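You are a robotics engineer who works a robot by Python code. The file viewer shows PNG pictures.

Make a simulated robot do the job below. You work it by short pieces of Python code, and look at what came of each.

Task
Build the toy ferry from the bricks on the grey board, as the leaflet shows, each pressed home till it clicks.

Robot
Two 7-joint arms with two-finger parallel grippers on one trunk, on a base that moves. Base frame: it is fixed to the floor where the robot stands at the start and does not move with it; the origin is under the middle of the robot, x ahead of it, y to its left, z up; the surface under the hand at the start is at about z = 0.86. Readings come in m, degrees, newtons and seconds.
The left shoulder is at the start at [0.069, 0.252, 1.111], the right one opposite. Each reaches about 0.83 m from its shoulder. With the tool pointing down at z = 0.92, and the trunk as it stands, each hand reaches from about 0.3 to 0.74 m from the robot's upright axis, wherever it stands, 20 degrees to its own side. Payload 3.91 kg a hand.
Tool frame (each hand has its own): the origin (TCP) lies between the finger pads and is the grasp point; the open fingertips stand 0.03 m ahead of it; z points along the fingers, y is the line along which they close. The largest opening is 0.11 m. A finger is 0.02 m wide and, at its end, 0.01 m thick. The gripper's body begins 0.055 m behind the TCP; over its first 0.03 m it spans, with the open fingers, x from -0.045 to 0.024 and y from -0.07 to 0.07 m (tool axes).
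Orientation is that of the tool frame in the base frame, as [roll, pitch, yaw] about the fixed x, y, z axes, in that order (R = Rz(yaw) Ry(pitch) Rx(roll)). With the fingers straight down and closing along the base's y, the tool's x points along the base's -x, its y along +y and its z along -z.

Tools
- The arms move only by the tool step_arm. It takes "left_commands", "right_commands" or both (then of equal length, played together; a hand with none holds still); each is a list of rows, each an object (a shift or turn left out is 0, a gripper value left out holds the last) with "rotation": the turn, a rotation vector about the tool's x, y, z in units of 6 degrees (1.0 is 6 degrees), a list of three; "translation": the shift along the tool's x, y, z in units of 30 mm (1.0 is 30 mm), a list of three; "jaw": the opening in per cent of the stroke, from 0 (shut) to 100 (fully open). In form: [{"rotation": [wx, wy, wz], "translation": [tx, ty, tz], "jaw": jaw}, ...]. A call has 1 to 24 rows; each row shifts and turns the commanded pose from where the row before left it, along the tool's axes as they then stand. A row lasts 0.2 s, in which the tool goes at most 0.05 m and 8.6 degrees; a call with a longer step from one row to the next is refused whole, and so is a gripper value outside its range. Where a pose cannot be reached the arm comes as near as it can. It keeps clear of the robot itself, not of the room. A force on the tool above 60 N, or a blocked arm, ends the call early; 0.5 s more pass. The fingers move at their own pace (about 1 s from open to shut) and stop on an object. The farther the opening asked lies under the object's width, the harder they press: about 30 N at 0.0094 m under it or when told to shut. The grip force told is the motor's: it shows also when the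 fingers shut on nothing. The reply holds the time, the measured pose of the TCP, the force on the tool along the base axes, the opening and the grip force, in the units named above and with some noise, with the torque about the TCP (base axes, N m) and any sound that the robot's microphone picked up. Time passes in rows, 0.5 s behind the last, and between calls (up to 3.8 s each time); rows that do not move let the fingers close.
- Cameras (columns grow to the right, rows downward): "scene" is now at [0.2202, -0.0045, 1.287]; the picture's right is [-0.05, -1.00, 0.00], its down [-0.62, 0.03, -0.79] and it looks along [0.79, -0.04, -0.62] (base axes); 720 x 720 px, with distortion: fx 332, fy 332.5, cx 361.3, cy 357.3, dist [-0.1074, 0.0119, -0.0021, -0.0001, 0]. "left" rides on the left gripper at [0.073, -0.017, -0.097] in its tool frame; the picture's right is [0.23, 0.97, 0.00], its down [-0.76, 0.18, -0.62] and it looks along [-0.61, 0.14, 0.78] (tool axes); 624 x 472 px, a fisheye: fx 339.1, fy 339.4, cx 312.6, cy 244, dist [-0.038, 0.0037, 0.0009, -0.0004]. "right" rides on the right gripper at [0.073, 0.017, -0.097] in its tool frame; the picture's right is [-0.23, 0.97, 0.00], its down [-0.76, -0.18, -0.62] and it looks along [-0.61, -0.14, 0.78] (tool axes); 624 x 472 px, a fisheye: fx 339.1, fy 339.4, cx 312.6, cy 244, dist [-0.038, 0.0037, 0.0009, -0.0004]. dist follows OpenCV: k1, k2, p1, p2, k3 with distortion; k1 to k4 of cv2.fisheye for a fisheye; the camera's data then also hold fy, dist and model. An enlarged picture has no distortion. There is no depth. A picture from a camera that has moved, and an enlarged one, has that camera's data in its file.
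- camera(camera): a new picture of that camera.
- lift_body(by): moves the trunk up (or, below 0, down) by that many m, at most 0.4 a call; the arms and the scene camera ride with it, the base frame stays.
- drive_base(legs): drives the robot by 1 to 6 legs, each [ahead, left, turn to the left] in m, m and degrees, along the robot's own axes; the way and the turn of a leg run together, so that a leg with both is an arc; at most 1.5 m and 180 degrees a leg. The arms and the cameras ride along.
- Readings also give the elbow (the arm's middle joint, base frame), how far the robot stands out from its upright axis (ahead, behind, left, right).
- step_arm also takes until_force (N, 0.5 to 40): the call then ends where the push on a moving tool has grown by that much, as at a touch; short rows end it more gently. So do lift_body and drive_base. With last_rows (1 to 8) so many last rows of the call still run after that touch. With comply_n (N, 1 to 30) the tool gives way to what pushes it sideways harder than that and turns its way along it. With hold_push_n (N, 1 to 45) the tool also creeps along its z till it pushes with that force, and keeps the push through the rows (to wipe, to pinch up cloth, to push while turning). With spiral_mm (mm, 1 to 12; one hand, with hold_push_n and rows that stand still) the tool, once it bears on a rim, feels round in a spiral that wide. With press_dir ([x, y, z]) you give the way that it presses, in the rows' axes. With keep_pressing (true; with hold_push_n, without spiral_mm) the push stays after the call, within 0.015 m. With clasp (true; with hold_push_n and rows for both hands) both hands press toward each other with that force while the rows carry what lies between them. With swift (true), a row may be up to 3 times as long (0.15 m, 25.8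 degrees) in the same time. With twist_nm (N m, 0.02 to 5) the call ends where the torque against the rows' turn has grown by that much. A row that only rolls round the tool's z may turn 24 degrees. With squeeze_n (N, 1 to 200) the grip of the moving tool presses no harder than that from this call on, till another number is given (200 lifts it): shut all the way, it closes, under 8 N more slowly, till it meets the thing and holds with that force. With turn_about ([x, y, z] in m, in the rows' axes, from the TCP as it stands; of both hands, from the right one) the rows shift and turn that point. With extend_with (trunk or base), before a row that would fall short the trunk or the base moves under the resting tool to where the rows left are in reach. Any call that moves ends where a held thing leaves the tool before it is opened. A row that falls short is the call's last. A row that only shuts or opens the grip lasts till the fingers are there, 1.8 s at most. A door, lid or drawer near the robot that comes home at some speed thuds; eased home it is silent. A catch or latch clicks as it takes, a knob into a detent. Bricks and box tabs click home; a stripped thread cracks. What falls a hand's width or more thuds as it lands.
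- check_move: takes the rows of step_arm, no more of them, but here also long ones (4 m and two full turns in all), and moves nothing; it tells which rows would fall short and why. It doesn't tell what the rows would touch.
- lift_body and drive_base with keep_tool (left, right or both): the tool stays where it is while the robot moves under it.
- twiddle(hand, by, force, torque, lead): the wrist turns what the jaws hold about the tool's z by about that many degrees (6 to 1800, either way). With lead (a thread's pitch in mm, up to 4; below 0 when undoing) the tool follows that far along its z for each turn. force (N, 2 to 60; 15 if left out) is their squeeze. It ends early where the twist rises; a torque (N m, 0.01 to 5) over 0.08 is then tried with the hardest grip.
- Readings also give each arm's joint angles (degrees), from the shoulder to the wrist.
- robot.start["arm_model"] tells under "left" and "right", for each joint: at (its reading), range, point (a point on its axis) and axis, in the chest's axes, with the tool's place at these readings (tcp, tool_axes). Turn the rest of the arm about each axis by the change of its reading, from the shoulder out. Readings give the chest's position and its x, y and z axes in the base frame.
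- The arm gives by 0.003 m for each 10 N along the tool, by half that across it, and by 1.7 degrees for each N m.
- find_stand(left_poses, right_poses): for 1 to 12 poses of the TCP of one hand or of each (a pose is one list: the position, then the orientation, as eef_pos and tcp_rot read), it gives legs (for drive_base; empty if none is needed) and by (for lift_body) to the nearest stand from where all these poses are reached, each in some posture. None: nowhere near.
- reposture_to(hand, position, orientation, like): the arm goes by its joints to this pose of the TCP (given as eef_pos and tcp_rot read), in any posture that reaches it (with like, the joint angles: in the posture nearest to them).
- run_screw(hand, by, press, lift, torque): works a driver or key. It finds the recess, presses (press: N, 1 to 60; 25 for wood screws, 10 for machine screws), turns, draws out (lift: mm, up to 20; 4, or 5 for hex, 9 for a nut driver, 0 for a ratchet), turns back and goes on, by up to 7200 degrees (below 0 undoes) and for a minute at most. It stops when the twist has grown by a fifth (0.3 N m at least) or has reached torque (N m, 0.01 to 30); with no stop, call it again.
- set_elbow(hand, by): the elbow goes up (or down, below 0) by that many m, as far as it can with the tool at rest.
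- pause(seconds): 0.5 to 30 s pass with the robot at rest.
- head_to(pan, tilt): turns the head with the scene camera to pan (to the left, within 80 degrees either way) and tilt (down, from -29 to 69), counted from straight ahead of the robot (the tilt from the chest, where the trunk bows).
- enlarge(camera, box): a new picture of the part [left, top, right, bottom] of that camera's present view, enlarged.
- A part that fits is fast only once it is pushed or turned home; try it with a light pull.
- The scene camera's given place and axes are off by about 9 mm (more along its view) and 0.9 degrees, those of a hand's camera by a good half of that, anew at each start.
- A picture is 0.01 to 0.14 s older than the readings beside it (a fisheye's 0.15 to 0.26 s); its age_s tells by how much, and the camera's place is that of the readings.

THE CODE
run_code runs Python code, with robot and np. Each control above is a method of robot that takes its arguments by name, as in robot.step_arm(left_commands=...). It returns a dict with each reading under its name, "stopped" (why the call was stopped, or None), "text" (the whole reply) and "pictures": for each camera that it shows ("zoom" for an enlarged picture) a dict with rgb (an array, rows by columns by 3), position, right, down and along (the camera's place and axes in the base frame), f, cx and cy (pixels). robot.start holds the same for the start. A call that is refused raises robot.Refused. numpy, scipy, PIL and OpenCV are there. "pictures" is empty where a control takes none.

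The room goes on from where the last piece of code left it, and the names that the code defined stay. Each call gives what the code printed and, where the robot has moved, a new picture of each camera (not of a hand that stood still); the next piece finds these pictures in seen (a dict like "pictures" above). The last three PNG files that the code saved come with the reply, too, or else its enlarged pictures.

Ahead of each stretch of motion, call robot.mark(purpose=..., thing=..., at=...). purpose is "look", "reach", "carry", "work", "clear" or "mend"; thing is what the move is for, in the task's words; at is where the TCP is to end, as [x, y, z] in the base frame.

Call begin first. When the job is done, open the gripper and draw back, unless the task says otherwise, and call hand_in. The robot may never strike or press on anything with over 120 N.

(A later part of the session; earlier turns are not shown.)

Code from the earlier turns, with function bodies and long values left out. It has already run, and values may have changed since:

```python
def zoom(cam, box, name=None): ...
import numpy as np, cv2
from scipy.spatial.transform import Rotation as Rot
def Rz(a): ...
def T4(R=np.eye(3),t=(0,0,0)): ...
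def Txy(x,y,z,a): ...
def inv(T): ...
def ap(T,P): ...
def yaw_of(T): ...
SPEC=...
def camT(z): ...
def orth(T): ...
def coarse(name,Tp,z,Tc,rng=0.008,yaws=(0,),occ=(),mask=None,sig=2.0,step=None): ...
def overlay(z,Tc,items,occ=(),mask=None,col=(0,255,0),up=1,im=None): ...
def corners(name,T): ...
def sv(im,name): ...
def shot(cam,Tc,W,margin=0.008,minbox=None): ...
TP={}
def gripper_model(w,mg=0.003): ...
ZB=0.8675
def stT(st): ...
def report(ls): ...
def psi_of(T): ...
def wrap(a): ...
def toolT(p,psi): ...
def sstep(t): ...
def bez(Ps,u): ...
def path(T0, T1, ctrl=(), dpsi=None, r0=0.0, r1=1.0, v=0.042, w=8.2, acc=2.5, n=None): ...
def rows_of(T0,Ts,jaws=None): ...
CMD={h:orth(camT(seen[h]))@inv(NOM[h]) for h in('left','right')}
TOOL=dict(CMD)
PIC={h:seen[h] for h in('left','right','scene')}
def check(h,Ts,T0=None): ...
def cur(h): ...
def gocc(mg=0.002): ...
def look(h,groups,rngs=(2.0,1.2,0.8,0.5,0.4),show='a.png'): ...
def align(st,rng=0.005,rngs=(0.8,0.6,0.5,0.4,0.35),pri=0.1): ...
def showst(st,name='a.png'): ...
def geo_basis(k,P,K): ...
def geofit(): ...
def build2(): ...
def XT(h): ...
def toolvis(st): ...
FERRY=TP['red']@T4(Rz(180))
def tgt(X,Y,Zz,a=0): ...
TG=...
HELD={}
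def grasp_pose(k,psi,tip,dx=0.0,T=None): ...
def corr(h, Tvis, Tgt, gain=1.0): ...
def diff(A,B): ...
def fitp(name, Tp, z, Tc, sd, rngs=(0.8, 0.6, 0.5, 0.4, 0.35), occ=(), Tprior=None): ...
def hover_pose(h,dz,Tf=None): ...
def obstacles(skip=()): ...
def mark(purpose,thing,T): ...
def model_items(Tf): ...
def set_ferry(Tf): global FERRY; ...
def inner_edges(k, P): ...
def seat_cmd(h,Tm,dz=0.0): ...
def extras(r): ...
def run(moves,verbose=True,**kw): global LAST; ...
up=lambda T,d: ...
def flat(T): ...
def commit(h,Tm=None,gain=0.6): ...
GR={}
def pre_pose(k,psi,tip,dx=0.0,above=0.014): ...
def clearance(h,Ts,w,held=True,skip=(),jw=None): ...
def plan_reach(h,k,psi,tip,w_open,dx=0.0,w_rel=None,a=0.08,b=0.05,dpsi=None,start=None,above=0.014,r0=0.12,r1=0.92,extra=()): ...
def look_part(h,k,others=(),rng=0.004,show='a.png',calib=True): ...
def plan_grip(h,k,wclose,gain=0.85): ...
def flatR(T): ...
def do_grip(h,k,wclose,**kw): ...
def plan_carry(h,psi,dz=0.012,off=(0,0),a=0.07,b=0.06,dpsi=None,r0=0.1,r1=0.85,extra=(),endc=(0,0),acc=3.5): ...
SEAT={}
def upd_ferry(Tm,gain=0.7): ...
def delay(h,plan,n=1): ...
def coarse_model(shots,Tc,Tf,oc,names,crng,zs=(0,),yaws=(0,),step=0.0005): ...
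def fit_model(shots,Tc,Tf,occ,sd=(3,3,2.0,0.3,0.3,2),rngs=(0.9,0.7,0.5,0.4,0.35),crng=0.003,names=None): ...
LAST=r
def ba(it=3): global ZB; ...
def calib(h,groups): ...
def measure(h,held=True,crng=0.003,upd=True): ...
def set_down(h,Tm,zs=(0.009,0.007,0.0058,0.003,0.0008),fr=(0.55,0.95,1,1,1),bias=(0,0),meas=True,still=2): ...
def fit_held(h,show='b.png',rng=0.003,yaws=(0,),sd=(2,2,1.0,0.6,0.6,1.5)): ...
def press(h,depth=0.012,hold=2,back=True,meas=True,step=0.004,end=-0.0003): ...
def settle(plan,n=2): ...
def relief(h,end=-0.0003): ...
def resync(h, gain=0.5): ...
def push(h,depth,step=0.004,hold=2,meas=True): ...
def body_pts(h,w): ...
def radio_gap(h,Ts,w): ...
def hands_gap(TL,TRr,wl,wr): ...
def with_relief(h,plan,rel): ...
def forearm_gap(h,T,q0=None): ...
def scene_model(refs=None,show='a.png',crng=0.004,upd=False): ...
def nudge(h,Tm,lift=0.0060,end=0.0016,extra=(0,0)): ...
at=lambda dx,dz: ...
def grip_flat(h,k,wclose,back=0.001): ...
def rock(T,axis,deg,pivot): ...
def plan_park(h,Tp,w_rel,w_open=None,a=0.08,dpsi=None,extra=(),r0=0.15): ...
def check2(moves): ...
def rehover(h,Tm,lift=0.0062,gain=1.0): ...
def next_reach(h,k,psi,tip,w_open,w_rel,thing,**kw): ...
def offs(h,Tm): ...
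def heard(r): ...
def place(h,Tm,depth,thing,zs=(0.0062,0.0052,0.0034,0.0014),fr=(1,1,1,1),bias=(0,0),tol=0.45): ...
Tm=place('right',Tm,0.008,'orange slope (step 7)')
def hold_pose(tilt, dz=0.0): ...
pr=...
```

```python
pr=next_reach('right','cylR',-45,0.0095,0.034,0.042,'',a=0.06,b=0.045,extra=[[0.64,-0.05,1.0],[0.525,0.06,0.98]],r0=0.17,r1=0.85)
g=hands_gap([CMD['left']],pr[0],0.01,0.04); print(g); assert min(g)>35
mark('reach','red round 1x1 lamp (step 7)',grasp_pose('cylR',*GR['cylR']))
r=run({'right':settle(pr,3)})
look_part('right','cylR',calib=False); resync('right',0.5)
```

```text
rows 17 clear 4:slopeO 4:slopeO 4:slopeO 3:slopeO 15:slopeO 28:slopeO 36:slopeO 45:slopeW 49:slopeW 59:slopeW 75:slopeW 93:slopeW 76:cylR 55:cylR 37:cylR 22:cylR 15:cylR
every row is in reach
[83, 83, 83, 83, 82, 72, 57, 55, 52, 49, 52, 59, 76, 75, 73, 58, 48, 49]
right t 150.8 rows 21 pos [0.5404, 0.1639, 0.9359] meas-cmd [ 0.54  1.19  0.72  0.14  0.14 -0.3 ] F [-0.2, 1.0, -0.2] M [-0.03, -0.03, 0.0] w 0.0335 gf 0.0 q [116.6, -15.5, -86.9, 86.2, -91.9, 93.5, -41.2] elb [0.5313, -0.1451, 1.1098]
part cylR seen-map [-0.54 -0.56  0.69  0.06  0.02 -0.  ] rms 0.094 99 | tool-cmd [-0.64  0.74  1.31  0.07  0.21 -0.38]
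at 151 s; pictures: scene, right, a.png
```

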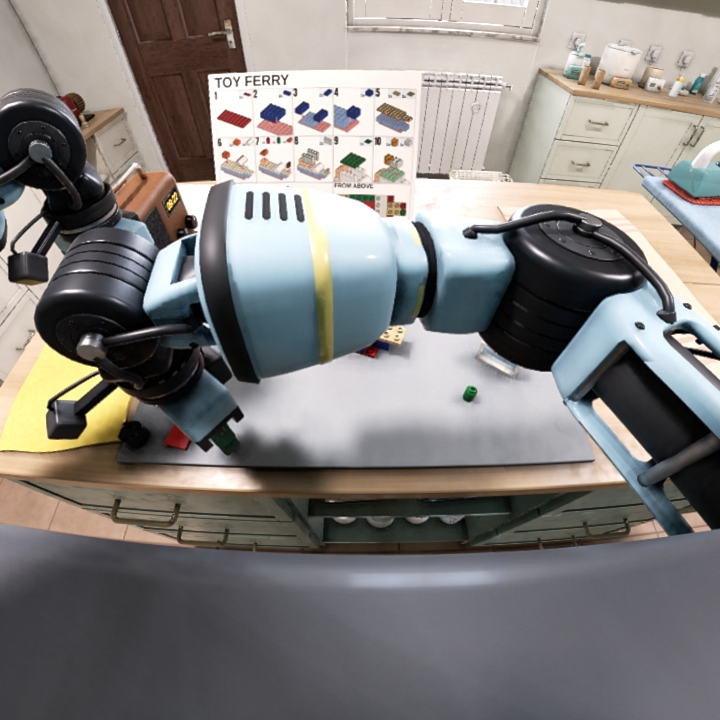

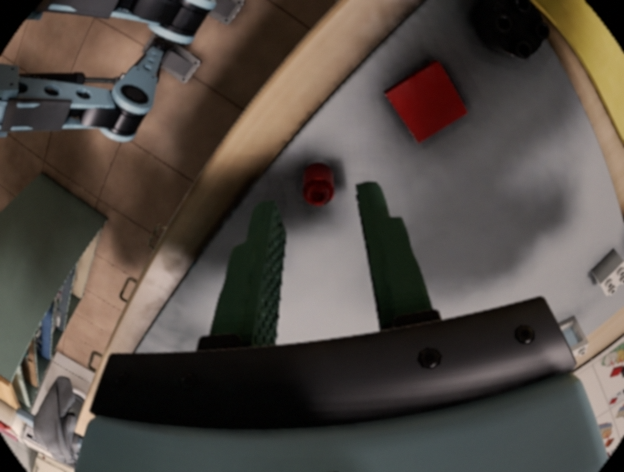

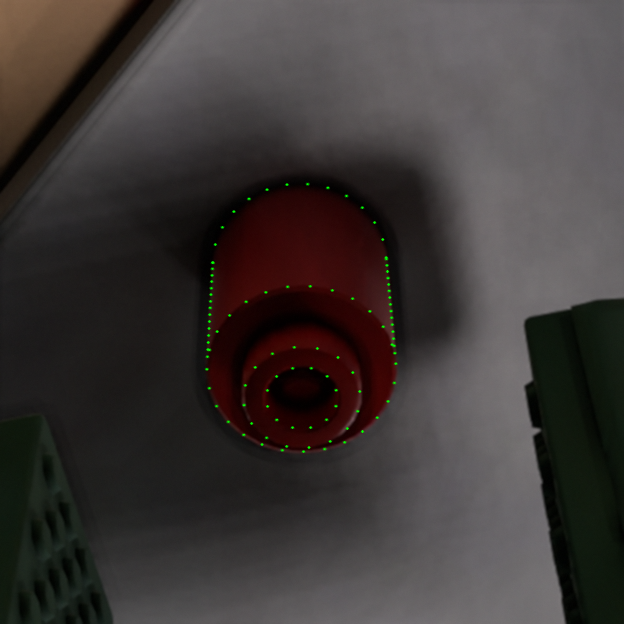

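```python
def grip_cyl(h,k,refs):
    Ts,jw,H=plan_grip(h,k,0.003); r=run({h:(Ts+[Ts[-1]]*2,jw+[None]*2)}); HELD[h]=(k,H)
    Tc=cur(h); shots=[(shot(h,Tc,np.vstack([corners(q,TP[q]) for q in g]),margin=0.004),g) for g in refs]
    st=dict(cam=h,C0=orth(camT(shots[0][0])),shots=shots,occ=gocc(),d=np.zeros(6),obs=[]); align(st,rng=0.003,pri=0.35); Tc2=stT(st); Tt=toolvis(st)
    T=Tt@H; T=Txy(T[0,3],T[1,3],ZB,0); z=shot(h,Tc,corners(k,T),margin=0.003); occ=[(gripper_model(LAST[h+'_grip_width'],0.0006),Tt)]
    T1,_=coarse(k,T,z,Tc2,rng=0.003,occ=occ,step=0.0003); T1,mt=fitp(k,T1,z,Tc2,(2,2,0.02,0.05,0.05,0.01),occ=occ)
    T3,mt3=fitp(k,T1,z,Tc2,(2,2,3,0.05,0.05,0.01),occ=occ)
    HELD[h]=(k,inv(Tt)@T1); print('on-board fit',(HELD[h][1][:3,3]*1000).round(2),round(mt['rms'],3),'free fit',((inv(Tt)@T3)[:3,3]*1000).round(2),round(mt3['rms'],3))
    sv(overlay(z,Tc2,[(k,T1)],occ),'b.png'); return r
r=grip_cyl('right','cylR',[['tile'],['black']])
```

```text
grip clear 12:cylR 6:cylR 6:cylR 6:cylR
right t 152.9 rows 7 pos [0.5403, 0.1599, 0.9062] meas-cmd [ 0.33 -1.94 -0.97 -0.    0.    0.09] F [0.3, 0.8, -0.7] M [-0.02, 0.02, 0.0] w 0.0143 gf 29.7 q [114.0, -15.1, -89.9, 86.3, -94.2, 91.0, -41.9] elb [0.5313, -0.1436, 1.0926]
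coarse [ 0.4  0.3 -0.8  0.4 -0.1  0.6] [('tile', 0.1), ('black', 0.0)]
free station offset [ 0.07  0.05 -0.66  0.14  0.26  3.29] [('tile', 0.09), ('black', 0.18)]
on-board fit [ 1.25 -0.33 37.99] 0.083 free fit [ 1.06 -0.37 38.27] 0.097
at 153 s; pictures: scene, right, b.png
```

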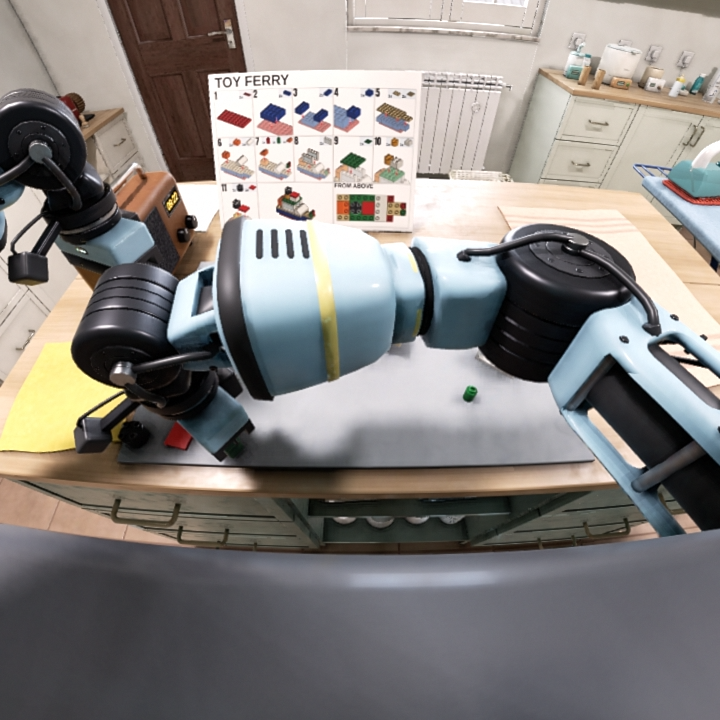

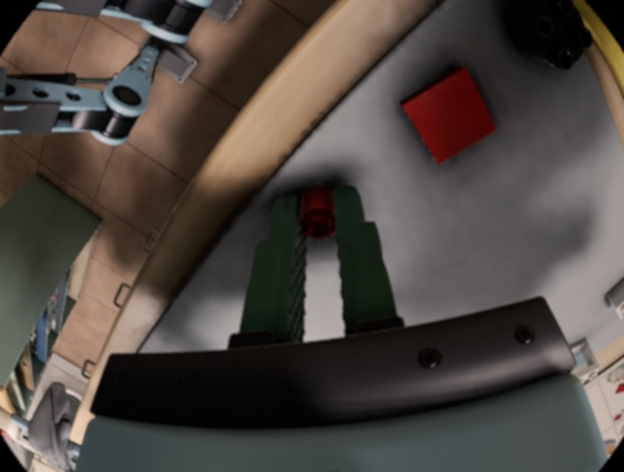

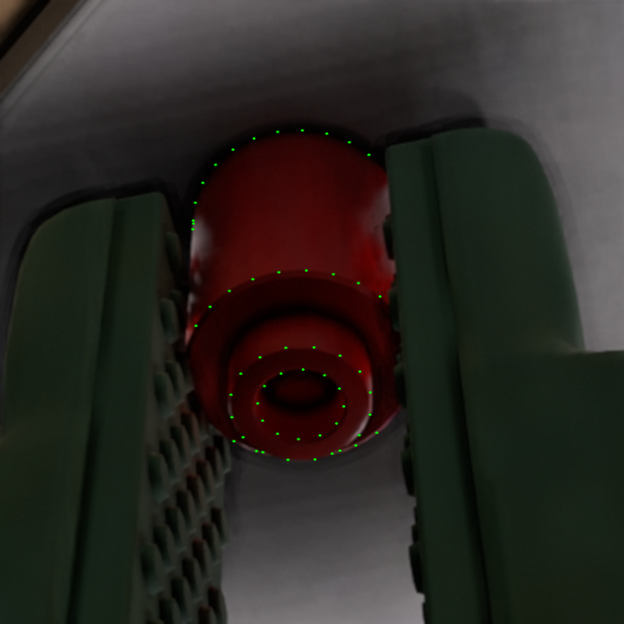

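```python
import inspect
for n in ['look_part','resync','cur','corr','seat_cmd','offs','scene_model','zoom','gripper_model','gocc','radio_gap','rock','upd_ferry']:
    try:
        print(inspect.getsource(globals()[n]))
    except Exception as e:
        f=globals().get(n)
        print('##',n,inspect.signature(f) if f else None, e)
print(robot.start.keys())
for k in TG: print(k, (TG[k][:3,3]*1000).round(1), round(yaw_of(TG[k]),1), SPEC[k])
sv(robot.camera(camera='scene')['pictures']['scene']['rgb'],'a.png')
```

```text
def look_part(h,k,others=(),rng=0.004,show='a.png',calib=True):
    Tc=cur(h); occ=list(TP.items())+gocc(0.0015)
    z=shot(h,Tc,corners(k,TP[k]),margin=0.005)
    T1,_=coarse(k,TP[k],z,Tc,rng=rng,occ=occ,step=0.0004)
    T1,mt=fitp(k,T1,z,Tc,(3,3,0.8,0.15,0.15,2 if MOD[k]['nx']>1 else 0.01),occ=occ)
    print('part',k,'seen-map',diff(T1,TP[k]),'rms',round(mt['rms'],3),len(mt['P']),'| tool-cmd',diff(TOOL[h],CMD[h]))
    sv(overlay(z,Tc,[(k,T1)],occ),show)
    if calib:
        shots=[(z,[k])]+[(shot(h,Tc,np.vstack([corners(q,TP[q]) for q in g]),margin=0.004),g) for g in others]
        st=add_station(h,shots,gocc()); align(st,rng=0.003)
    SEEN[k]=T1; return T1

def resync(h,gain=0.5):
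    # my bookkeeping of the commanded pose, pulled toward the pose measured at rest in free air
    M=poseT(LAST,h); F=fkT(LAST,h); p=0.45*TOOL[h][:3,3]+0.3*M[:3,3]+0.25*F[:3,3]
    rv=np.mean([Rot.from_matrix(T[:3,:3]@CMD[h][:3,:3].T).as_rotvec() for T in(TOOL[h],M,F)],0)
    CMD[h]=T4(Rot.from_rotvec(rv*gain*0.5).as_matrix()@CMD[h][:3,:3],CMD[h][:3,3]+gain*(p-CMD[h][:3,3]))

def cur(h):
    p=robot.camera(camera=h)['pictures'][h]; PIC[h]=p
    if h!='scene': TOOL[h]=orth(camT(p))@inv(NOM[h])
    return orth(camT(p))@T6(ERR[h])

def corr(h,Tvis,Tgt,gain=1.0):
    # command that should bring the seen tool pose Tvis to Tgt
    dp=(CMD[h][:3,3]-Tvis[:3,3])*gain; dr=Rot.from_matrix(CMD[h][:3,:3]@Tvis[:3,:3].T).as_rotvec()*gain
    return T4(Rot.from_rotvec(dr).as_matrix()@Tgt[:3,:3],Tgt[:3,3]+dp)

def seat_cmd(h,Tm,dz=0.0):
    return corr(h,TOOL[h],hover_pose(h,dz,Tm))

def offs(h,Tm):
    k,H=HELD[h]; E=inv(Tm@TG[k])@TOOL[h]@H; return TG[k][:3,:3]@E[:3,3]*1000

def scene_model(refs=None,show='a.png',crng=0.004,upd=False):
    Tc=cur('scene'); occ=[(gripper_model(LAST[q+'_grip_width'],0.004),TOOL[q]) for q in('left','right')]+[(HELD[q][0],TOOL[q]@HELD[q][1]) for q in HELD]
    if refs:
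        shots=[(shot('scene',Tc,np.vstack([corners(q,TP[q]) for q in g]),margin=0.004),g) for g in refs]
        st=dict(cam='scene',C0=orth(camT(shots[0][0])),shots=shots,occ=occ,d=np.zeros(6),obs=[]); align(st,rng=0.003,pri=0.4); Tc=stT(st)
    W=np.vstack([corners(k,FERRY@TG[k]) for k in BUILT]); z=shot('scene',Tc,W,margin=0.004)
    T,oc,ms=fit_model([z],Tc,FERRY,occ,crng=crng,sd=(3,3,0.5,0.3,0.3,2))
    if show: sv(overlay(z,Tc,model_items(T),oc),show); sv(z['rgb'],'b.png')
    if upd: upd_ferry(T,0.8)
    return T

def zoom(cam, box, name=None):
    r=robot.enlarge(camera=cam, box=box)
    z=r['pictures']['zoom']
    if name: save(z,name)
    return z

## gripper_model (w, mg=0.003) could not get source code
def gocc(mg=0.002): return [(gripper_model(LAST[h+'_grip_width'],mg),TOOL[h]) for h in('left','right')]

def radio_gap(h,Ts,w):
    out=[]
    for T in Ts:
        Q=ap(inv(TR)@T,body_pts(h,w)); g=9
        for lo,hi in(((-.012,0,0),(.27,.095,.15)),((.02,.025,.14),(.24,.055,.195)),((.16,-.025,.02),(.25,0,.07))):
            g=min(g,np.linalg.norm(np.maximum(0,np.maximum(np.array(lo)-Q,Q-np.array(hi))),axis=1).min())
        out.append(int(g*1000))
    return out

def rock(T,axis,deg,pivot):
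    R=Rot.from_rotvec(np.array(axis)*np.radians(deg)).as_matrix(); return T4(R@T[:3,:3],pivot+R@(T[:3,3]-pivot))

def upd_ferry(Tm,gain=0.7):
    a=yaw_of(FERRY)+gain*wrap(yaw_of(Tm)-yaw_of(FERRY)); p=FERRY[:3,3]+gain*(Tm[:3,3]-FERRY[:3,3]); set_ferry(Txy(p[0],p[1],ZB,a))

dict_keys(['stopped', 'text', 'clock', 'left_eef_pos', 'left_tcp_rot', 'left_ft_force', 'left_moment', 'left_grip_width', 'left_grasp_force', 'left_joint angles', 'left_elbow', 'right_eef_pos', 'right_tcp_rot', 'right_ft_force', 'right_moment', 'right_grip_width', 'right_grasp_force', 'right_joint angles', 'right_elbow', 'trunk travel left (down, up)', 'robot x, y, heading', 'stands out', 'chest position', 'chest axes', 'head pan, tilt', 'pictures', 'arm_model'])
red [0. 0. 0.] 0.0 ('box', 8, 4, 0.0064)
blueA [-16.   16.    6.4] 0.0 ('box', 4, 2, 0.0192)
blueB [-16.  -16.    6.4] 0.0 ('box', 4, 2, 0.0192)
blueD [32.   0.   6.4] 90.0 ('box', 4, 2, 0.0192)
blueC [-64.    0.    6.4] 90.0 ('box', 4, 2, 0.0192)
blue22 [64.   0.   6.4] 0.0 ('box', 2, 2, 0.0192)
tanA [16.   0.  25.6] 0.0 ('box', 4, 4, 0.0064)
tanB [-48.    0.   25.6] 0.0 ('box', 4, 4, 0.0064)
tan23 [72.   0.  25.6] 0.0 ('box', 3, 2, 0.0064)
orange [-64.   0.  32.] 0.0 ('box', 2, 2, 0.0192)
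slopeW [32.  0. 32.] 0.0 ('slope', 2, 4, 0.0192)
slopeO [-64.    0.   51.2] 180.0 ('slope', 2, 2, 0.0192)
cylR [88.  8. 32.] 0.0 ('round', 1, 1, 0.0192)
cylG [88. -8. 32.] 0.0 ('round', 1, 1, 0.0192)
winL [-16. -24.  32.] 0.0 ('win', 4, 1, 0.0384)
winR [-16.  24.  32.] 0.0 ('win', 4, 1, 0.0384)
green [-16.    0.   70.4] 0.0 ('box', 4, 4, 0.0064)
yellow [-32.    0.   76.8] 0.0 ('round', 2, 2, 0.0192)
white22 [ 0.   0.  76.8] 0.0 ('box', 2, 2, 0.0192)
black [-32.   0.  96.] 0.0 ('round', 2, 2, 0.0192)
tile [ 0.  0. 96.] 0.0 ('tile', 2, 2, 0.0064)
at 153 s; pictures: a.png
```

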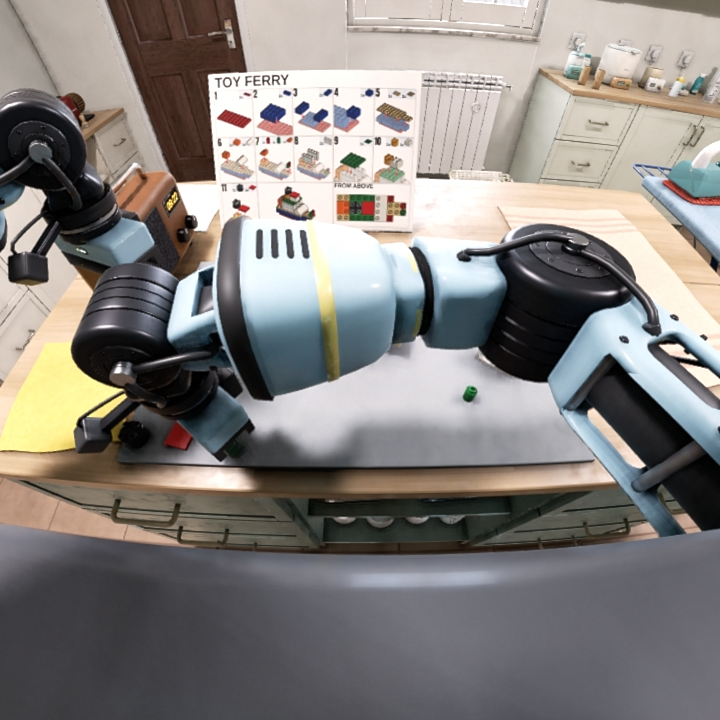

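```python
sv(zoom('scene',[252,130,342,190])['rgb'],'a.png'); sv(zoom('scene',[330,128,420,228])['rgb'],'b.png'); sv(zoom('scene',[212,176,332,228])['rgb'],'c.png')
print(LAST['text'])
```

```text
clock: 152.9
left_eef_pos: [0.6955, 0.2552, 0.9956]
left_tcp_rot: [-179.9, 0.3, 150.2]
left_ft_force: [-0.1, 0.2, 0.4]
left_mean force: [-0.11, 0.07, 0.24]
left_moment: [-0.01, 0.01, -0.01]
left_grip_width: 0.0092
left_grasp_force: 0.0
left_joint angles: [126.2, 55.5, -88.2, 107.5, -83.3, 96.3, -149.2]
left_elbow: [0.5169, 0.5051, 1.1468]
right_eef_pos: [0.5403, 0.1599, 0.9062]
right_tcp_rot: [-180.0, 0.0, 135.4]
right_ft_force: [0.3, 0.8, -0.7]
right_mean force: [0.12, 0.14, 0.14]
right_moment: [-0.02, 0.02, 0.0]
right_grip_width: 0.0143
right_grasp_force: 29.7
right_joint angles: [114.0, -15.1, -89.9, 86.3, -94.2, 91.0, -41.9]
right_elbow: [0.5313, -0.1436, 1.0926]
right joints allow a turn about the tool's z of: [210.0, -130.0]
trunk travel left (down, up): [-0.379, 0.135]
robot x, y, heading: [0.1739, 0.0387, -7.8]
stands out: [0.54, 0.298, 0.577, 0.319]
chest position: [0.2219, 0.0342, 1.1273]
chest axes: [[0.8708, -0.1217, -0.4764], [0.1384, 0.9904, 0.0], [0.4718, -0.0659, 0.8792]]
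head pan, tilt: [-0.1, 53.9]
at 153 s; pictures: a.png, b.png, c.png
```

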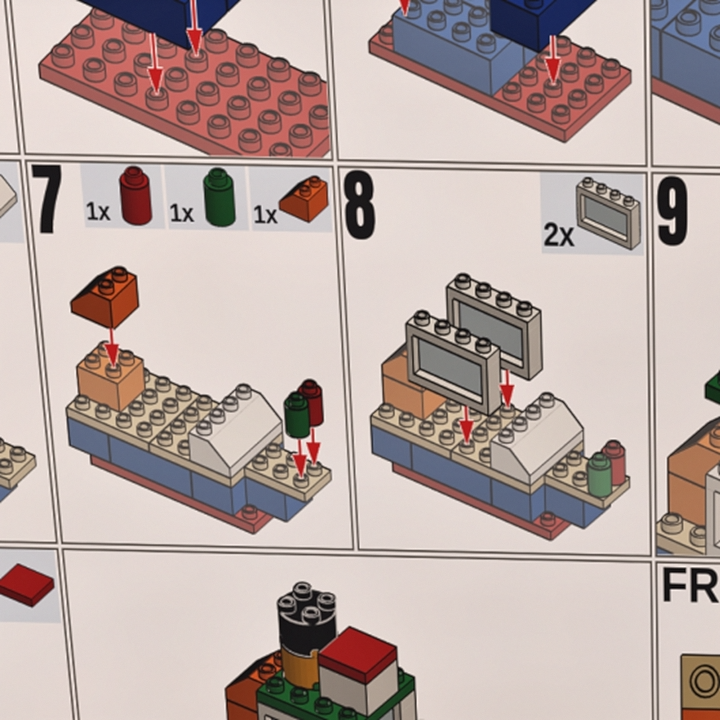

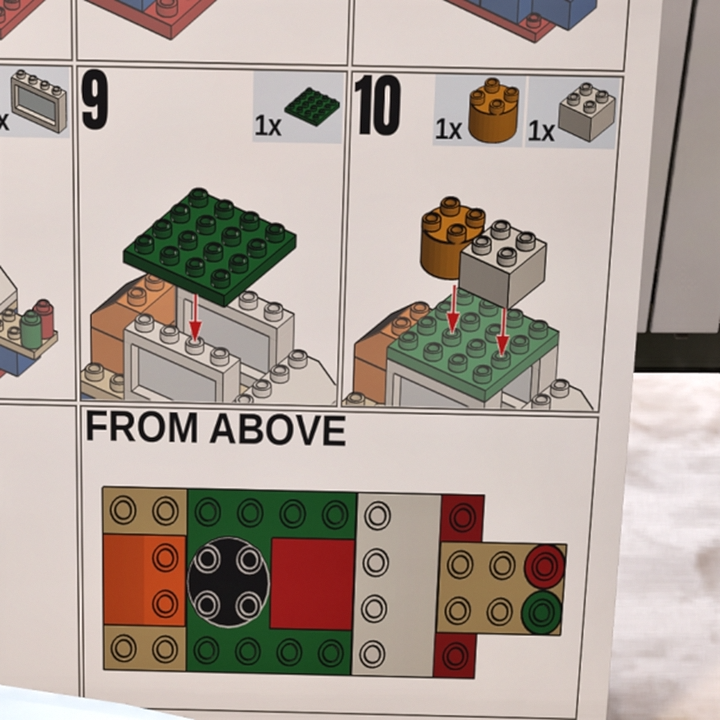

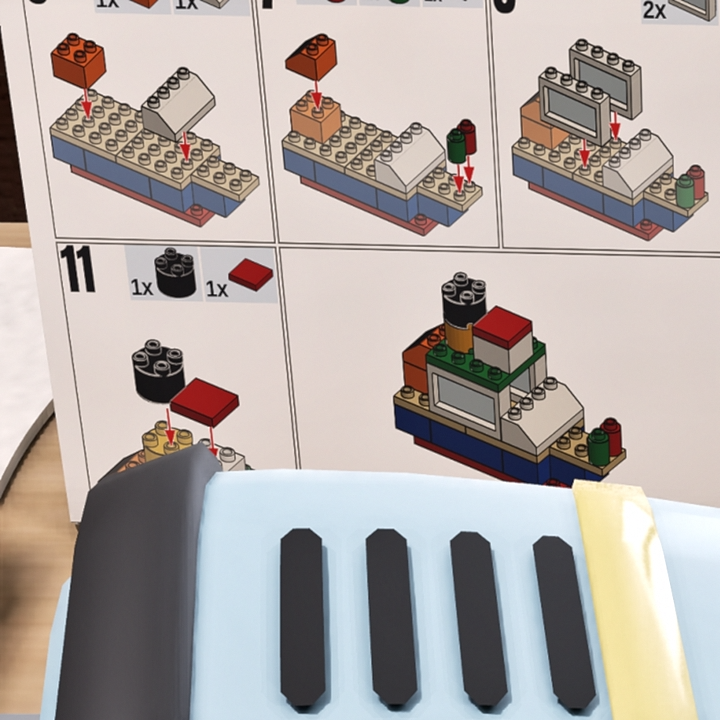

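```python
print(HELD['right'][1].round(4)); print(FERRY.round(4))
Ts=plan_carry('right',-29.5,dz=0.012,a=0.06,b=0.05,extra=[np.array([0.56,0.04,0.975])])
for T in Ts: print(T[:3,3].round(3),round(psi_of(T),1))
Hh=hold_pose(18,0.008); print('hold',Hh.round(4))
TL=path(CMD['left'],Hh,ctrl=[np.array([0.74,0.16,1.02]),Hh[:3,3]+[0.005,0.01,0.035]],r0=0.0,r1=0.9)
for T in TL: print('L',T[:3,3].round(3),round(psi_of(T),1))
print(len(Ts),len(TL))
for d in (0,2,4,6):
    TLd=[CMD['left']]*d+TL
    print(d,hands_gap(TLd,Ts,0.009,0.0143))
print(radio_gap('left',TL,0.009)); print(clearance('left',TL,0.009,held=False))
```

```text
[[-7.086e-01  7.056e-01  2.500e-03  1.200e-03]
 [ 7.056e-01  7.086e-01  6.000e-04 -3.000e-04]
 [-1.300e-03  2.200e-03 -1.000e+00  3.800e-02]
 [ 0.000e+00  0.000e+00  0.000e+00  1.000e+00]]
[[-4.916e-01  8.708e-01  0.000e+00  7.137e-01]
 [-8.708e-01 -4.916e-01  0.000e+00  8.000e-04]
 [ 0.000e+00  0.000e+00  1.000e+00  8.677e-01]
 [ 0.000e+00  0.000e+00  0.000e+00  1.000e+00]]
rows 12 clear 34:tile 37:tile 50:tile 75:tile 108:tile 77:slopeW 47:slopeW 26:slopeW 21:slopeW 25:slopeW 13:tan23 7:tan23
every row is in reach
[0.54  0.162 0.913] -44.7
[0.541 0.159 0.929] -44.7
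[0.546 0.141 0.948] -46.0
[0.56  0.108 0.961] -50.1
[0.576 0.074 0.969] -55.2
[0.594 0.04  0.975] -60.7
[0.613 0.007 0.978] -66.1
[ 0.635 -0.025  0.98 ] -70.8
[ 0.657 -0.056  0.978] -74.3
[ 0.673 -0.076  0.969] -74.3
[ 0.678 -0.081  0.955] -74.3
[ 0.678 -0.081  0.95 ] -74.3
hold [[-0.8708  0.4675 -0.1519  0.7428]
 [ 0.4916  0.8282 -0.2691  0.0524]
 [-0.     -0.309  -0.9511  0.983 ]
 [ 0.      0.      0.      1.    ]]
L [0.698 0.248 0.997] -29.5
L [0.707 0.227 1.002] -29.5
L [0.721 0.19  1.008] -29.5
L [0.731 0.152 1.011] -29.5
L [0.739 0.113 1.011] -29.5
L [0.744 0.075 1.003] -29.4
L [0.744 0.056 0.99 ] -29.4
L [0.743 0.052 0.983] -29.4
12 8
0 [51, 44, 37, 42, 41, 26, 17, 12, 18, 11, 11, 7]
2 [54, 53, 55, 63, 61, 50, 35, 21, 17, 11, 11, 7]
4 [54, 53, 57, 70, 82, 81, 67, 52, 35, 17, 7, 7]
6 [54, 53, 57, 70, 85, 85, 91, 91, 83, 69, 48, 22, 8, 7]
[59, 69, 88, 110, 137, 168, 181, 183]
107:white22 104:white22 96:yellow 67:slopeO 44:slopeO 28:slopeO 14:slopeO 7:slopeO
(h, T, q0=None)
at 153 s; pictures: scene
```

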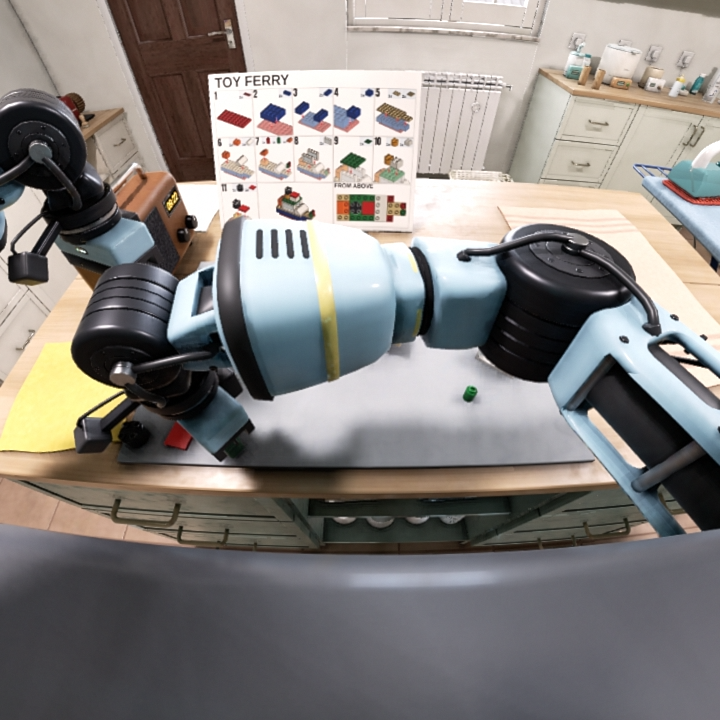

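```python
def square_cyl(h):
    k,H=HELD[h]; ex=np.degrees(np.arctan2(H[1,0],H[0,0])); a=(ex+45)%90-45
    H2=H@T4(Rz(a)); ex2=np.degrees(np.arctan2(H2[1,0],H2[0,0]))
    if abs((ex2+45)%90-45)>0.5: H2=H@T4(Rz(-a))
    HELD[h]=(k,H2); print(H2.round(4))
square_cyl('right')
print('ferry yaw',yaw_of(FERRY))
Ts=plan_carry('right',-29.5,dz=0.012,a=0.06,b=0.05,extra=[np.array([0.56,0.03,0.975])])
for T in Ts: print(T[:3,3].round(3),round(psi_of(T),1))
for d in (0,2,3,4,5,6):
    TLd=[CMD['left']]*d+TL
    print(d,hands_gap(TLd,Ts,0.009,0.0143))
for d in (3,4,5):
    print(check2({'left':([CMD['left']]*d+TL,None),'right':(Ts,None)}))
print(forearm_gap('left',Hh)); print(forearm_gap('right',Ts[-1]))
```

```text
[[-1.0e+00 -0.0e+00  2.5e-03  1.2e-03]
 [-0.0e+00  1.0e+00  6.0e-04 -3.0e-04]
 [-2.5e-03  6.0e-04 -1.0e+00  3.8e-02]
 [ 0.0e+00  0.0e+00  0.0e+00  1.0e+00]]
ferry yaw -119.44376881866701
rows 12 clear 34:tile 37:tile 50:tile 75:tile 108:tile 83:slopeW 53:slopeW 26:slopeW 22:slopeW 26:slopeW 13:tan23 7:tan23
every row is in reach
[0.54  0.162 0.913] -44.7
[0.541 0.159 0.929] -44.7
[0.546 0.14  0.947] -44.0
[0.559 0.107 0.961] -41.9
[0.575 0.073 0.969] -39.3
[0.593 0.039 0.974] -36.5
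[0.613 0.007 0.978] -33.7
[ 0.634 -0.025  0.98 ] -31.3
[ 0.657 -0.056  0.978] -29.4
[ 0.674 -0.075  0.97 ] -29.4
[ 0.679 -0.08   0.955] -29.4
[ 0.679 -0.08   0.95 ] -29.4
0 [51, 44, 38, 41, 42, 31, 26, 18, 32, 41, 43, 43]
2 [54, 53, 55, 62, 61, 56, 48, 38, 36, 41, 43, 43]
3 [54, 53, 58, 71, 78, 76, 71, 63, 52, 45, 43, 43]
4 [54, 53, 58, 73, 86, 95, 93, 88, 79, 60, 47, 43]
5 [54, 53, 58, 73, 90, 107, 114, 111, 104, 88, 65, 48, 43]
6 [54, 53, 58, 73, 90, 111, 127, 133, 128, 113, 93, 67, 48, 43]
every row is in reach
every row is in reach
every row is in reach
(np.float64(0.0), array([ 119.,   26.,  -84.,   80.,  -75.,   87., -147.]), array([0.6  , 0.357, 1.127]), 'axis to radio mm', 172)
(np.float64(0.0), array([118.,  19., -85.,  90., -91.,  94., -87.]), array([ 0.515, -0.341,  1.117]), 'axis to radio mm', 461)
at 153 s; pictures: scene
```

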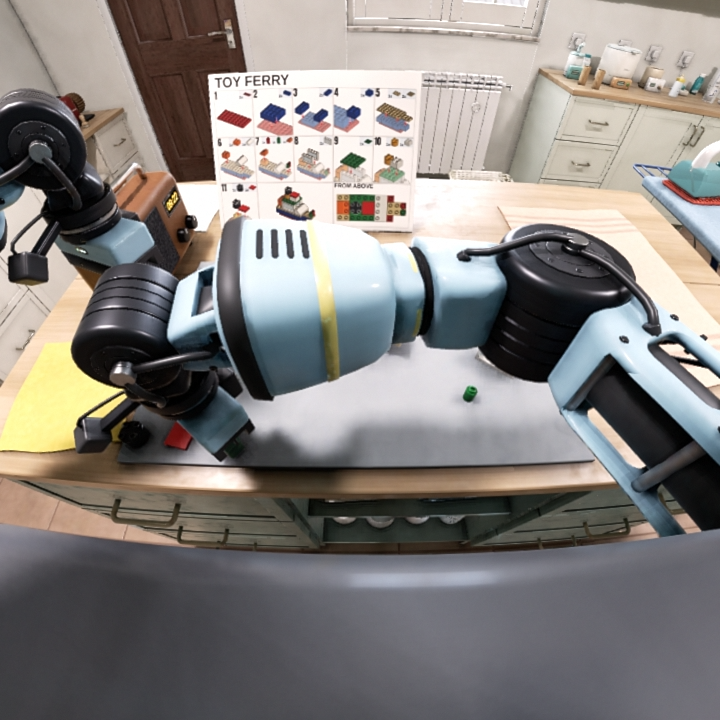

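```python
mark('carry','red round brick (port lamp)',up(Ts[-1],-0.012))
pl=delay('left',(TL,[None]*len(TL)),4)
r=run({'right':settle((Ts,None),4),'left':settle(pl,4)})
cur('left')
Tm=measure('right')
sv(PIC['left']['rgb'],'b.png')
```

```text
right t 156.2 rows 16 pos [0.6778, -0.0828, 0.948] meas-cmd [-0.95 -2.66 -1.67 -0.31  0.06  0.24] F [-0.2, -0.3, 1.0] M [0.04, -0.01, 0.01] w 0.0143 gf 29.9 q [116.6, 18.5, -83.2, 90.2, -92.1, 96.5, -87.3] elb [0.5127, -0.3386, 1.1043]
left t 156.2 rows 16 pos [0.7417, 0.0517, 0.9841] meas-cmd [-1.13 -0.7   1.12 -0.06 -0.31  0.04] F [0.1, -0.9, 0.7] M [0.04, -0.02, 0.0] w 0.0092 gf 0.0 q [119.7, 26.3, -82.9, 80.1, -75.5, 87.8, -146.9] elb [0.5975, 0.3562, 1.1222]
held cylR pos [ 1.11 -0.29 38.12] tilt [ 0.13 -0.18] yaw 0.0 rms 0.058 51 over board 42.7
model coarse [-0.5 -0.5  0.   0. ] fit d [-0.06 -0.63  0.43  0.1  -0.12 -0.08] rms 0.401 N 2002   <<< POOR FIT
model coarse [0. 0. 0. 0.] fit d [-0.09  0.07  0.42  0.01  0.2   0.07] rms 0.078 N 2673 
>> held vs seat (ferry axes): mm [-0.13  0.43 10.01] tilt [-0.13 -0.  ] yaw 0.02 | tool-cmd [-0.21  0.5  -1.12 -0.18  0.13  0.01]
at 156 s; pictures: scene, right, left, a.png, b.png
```

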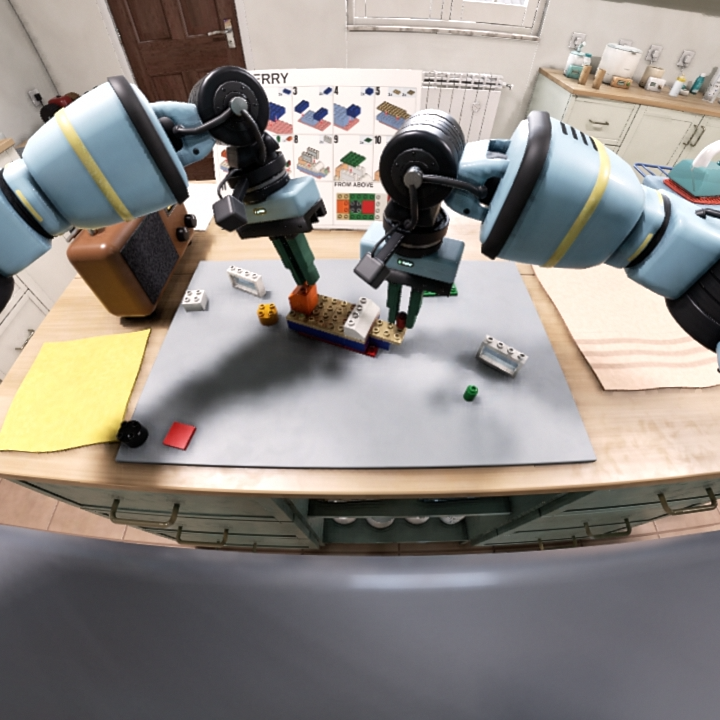

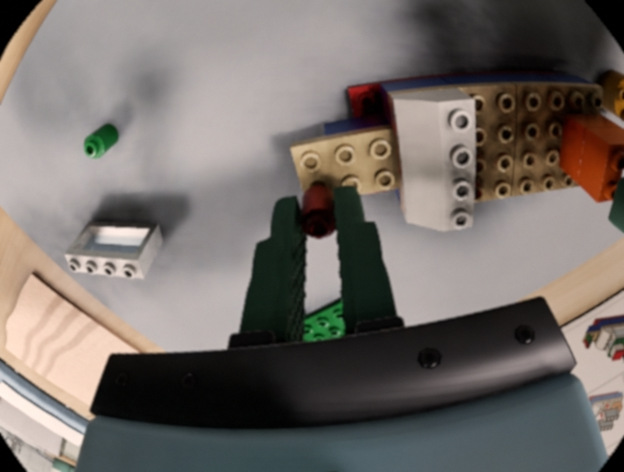

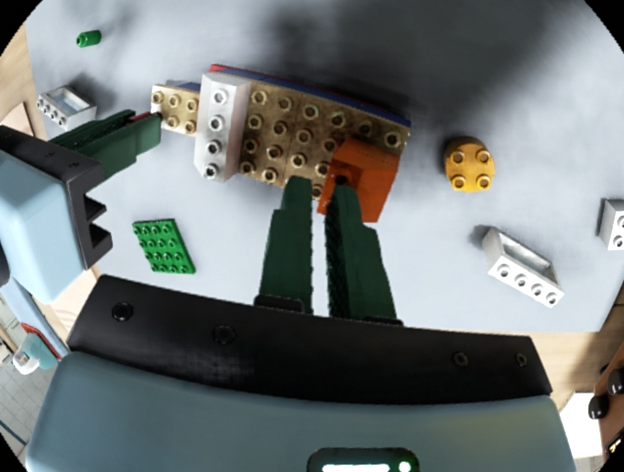

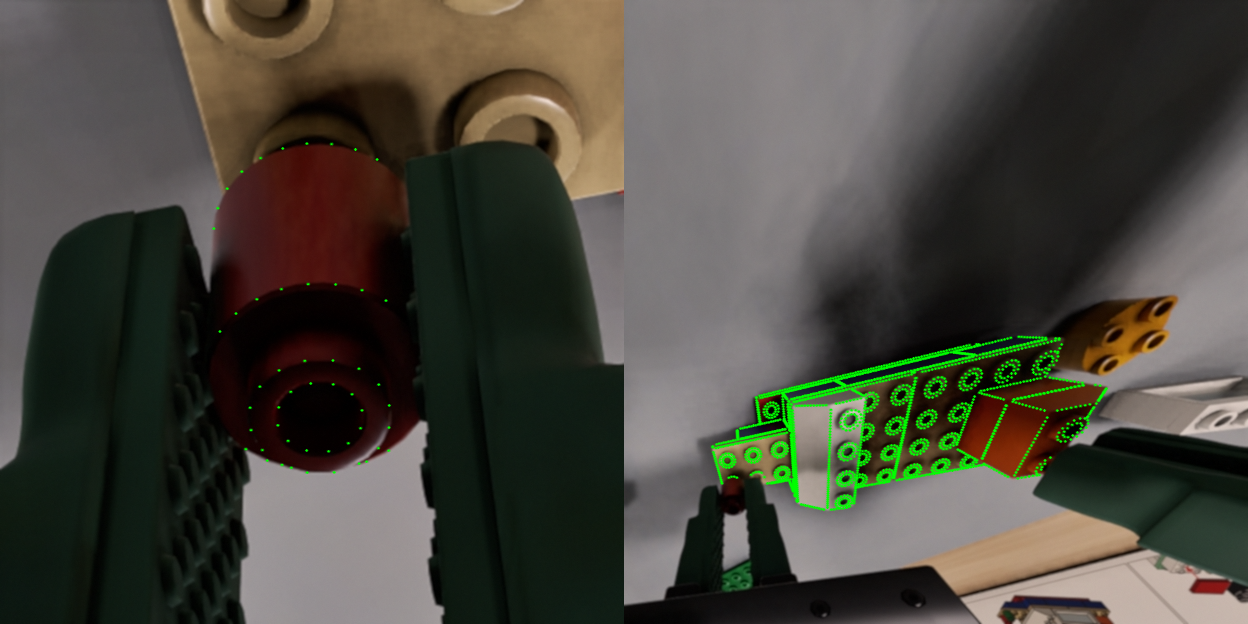

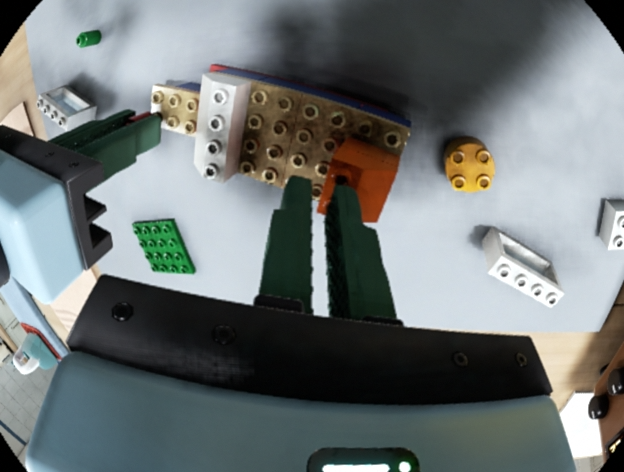

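```python
TmR=Tm
TmL=measure('left',held=False,upd=False)
def hold_pose(tilt,dz=0.0,Tf=None,w=0.0092):
    Tf=FERRY if Tf is None else Tf
    R=Rot.from_rotvec(Tf[:3,1]*np.radians(-tilt)).as_matrix()@toolT([0,0,0],wrap(yaw_of(Tf)+90))[:3,:3]
    c=ap(Tf,[-0.056,0,0.0747+dz]); sgn=np.sign(R[:,1]@Tf[:3,0]); edge=np.array([0,-sgn*(w/2+0.006),0.032])
    return T4(R,c-R@edge)
sgn=np.sign(TOOL['left'][:3,1]@FERRY[:3,0])
for y in (0.0046,0.0106,0.0116):
    print(y,(ap(inv(TmL)@TOOL['left'],[0,-sgn*y,0.032])*1000).round(1))
print(diff(TOOL['left'],CMD['left']))
sv(zoom('left',[270,120,400,250])['rgb'],'b.png'); sv(zoom('scene',[270,250,350,330])['rgb'],'c.png')
```

```text
model coarse [ 0.5 -1.   1.5  0. ] fit d [ 0.58 -0.72  1.32  0.1   0.03  0.06] rms 0.111 N 1854 
model coarse [0. 0. 0. 0.] fit d [-0.07  0.04  0.13  0.07  0.03  0.01] rms 0.072 N 2476 
0.0046 [-54.2  -1.5  83.6]
0.0106 [-59.9  -1.5  81.8]
0.0116 [-60.9  -1.5  81.5]
[-2.51  1.31  1.71  0.11 -0.11  0.16]
at 156 s; pictures: a.png, b.png, c.png
```

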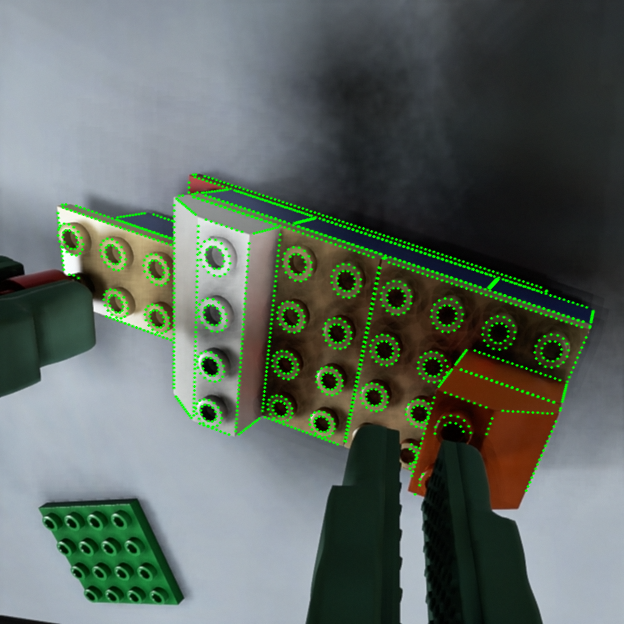

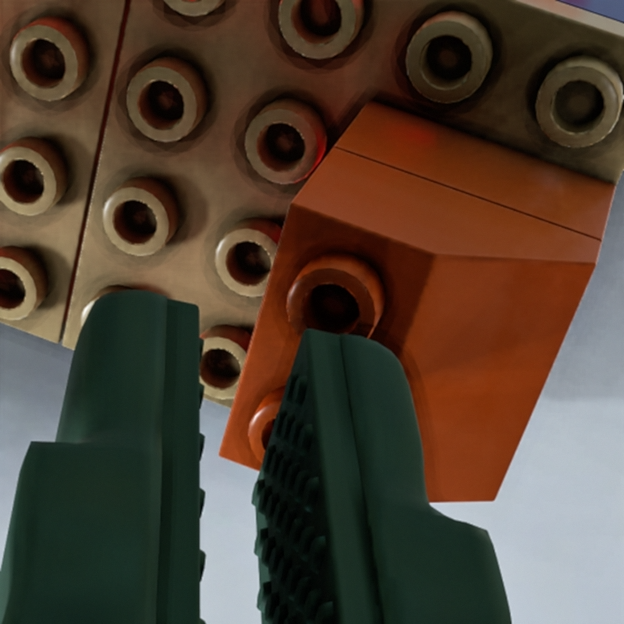

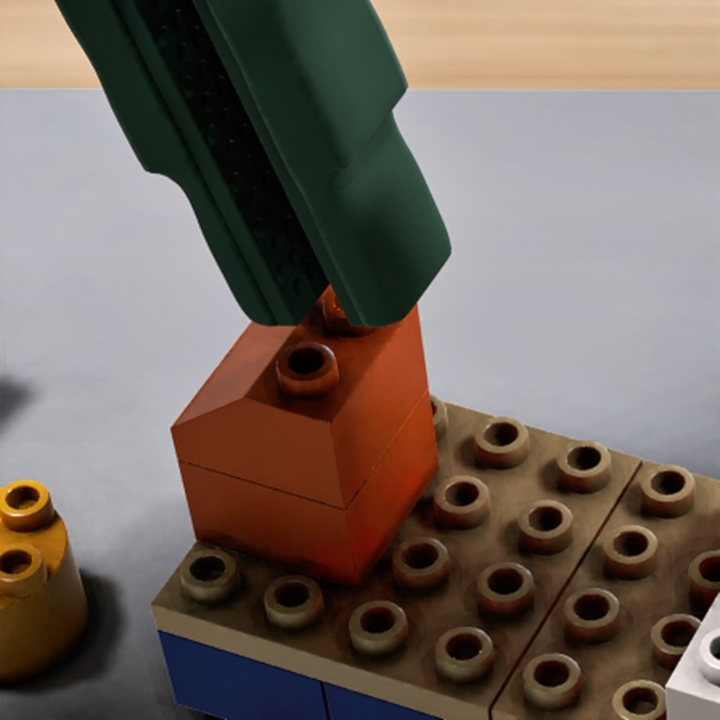

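```python
want=hold_pose(18,0.0,TmL)@T4(t=(0,0,0)); want[:3,3]+=TmL[:3,0]*(-0.001)
HC=corr('left',TOOL['left'],want); print(diff(HC,CMD['left']))
T0=CMD['left']; Ls=[]
for zz,f in ((0.004,0.8),(0.002,1),(0.0,1),(-0.0015,1),(-0.003,1),(-0.0045,1)):
    p=T0[:3,3]+f*(HC[:3,3]-T0[:3,3]); p[2]=HC[2,3]+zz; Ls.append(T4(T0[:3,:3],p))
mark('work','hold the ferry down at the orange slope',HC)
r=run({'left':(Ls,None)},until_force=3)
print(r['text'])
cur('left'); print('left vs hold',diff(TOOL['left'],want))
Tm=measure('right')
```

```text
[-0.05 -3.22 -7.08 -0.11  0.11 -0.14]
** stopped: stopped in row 5 (left hand): the force on the tool changed by as much as was asked; the commanded pose now lies on the row's line, as far along as the tool got ["stopped in row 5 (left hand): the force on the tool changed by as much as was asked; the commanded pose now lies on the row's line, as far along as the tool got"]
left t 157.7 rows 6 pos [0.7429, 0.0487, 0.9777] meas-cmd [ 0.12 -0.48  6.3  -0.01 -0.22  0.04] F [-0.2, 0.0, -0.1] M [-0.02, 0.04, -0.02] w 0.0091 gf 0.1 q [119.1, 26.0, -83.1, 79.9, -75.9, 87.2, -146.9] elb [0.6019, 0.3522, 1.1213]
clock: 157.7
left_eef_pos: [0.7429, 0.0487, 0.9777]
left_tcp_rot: [-162.1, 0.2, 150.6]
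left_ft_force: [-0.2, 0.0, -0.1]
left_moment: [-0.02, 0.04, -0.02]
left_grip_width: 0.0091
left_grasp_force: 0.1
left_joint angles: [119.1, 26.0, -83.1, 79.9, -75.9, 87.2, -146.9]
left_elbow: [0.6019, 0.3522, 1.1213]
right_eef_pos: [0.6777, -0.0828, 0.9481]
right_tcp_rot: [-179.7, 0.1, 150.6]
right_ft_force: [-0.6, -0.5, 0.3]
right_moment: [0.0, -0.01, 0.02]
right_grip_width: 0.0143
right_grasp_force: 30.0
right_joint angles: [116.6, 18.5, -83.2, 90.2, -92.1, 96.5, -87.2]
right_elbow: [0.5127, -0.3386, 1.1043]
left joints allow a turn about the tool's z of: [20.0, -350.0]
trunk travel left (down, up): [-0.379, 0.136]
robot x, y, heading: [0.1739, 0.0387, -7.8]
stands out: [0.64, 0.298, 0.443, 0.395]
chest position: [0.2215, 0.0326, 1.1236]
chest axes: [[0.869, -0.1214, -0.4797], [0.1384, 0.9904, 0.0], [0.4751, -0.0664, 0.8774]]
head pan, tilt: [-0.1, 53.9]
stopped in row 5 (left hand): the force on the tool changed by as much as was asked; the commanded pose now lies on the row's line, as far along as the tool got
left vs hold [ 1.   -0.2  -0.    0.08  0.    0.17]
held cylR pos [ 1.01 -0.29 38.29] tilt [ 0.11 -0.26] yaw -0.0 rms 0.067 51 over board 42.6
model coarse [-0.5  0.   0.   0. ] fit d [-0.11 -0.43  0.61 -0.03 -0.03 -0.03] rms 0.424 N 1976   <<< POOR FIT
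Traceback (most recent call last):
  File "code115", line 10, in <module>
    Tm=measure('right')
  File "code49", line 46, in measure
    u,v=best[1]; wgt[(U[:,0]>u)&(U[:,0]<u+130)&(U[:,1]>v)&(U[:,1]<v+130)]=0; zt=zoom(h,[u,v,u+130,v+130]); zt['cam']=h; tiles.append(zt)
                                                                                ~~~~^^^^^^^^^^^^^^^^^^^^^
  File "code2", line 3, in zoom
    r=robot.enlarge(camera=cam, box=box)
Refused: 625 is not a number from 0 to 624
at 158 s; pictures: scene, left, 697_zoom.png, 698_zoom.png, 699_zoom.png
```

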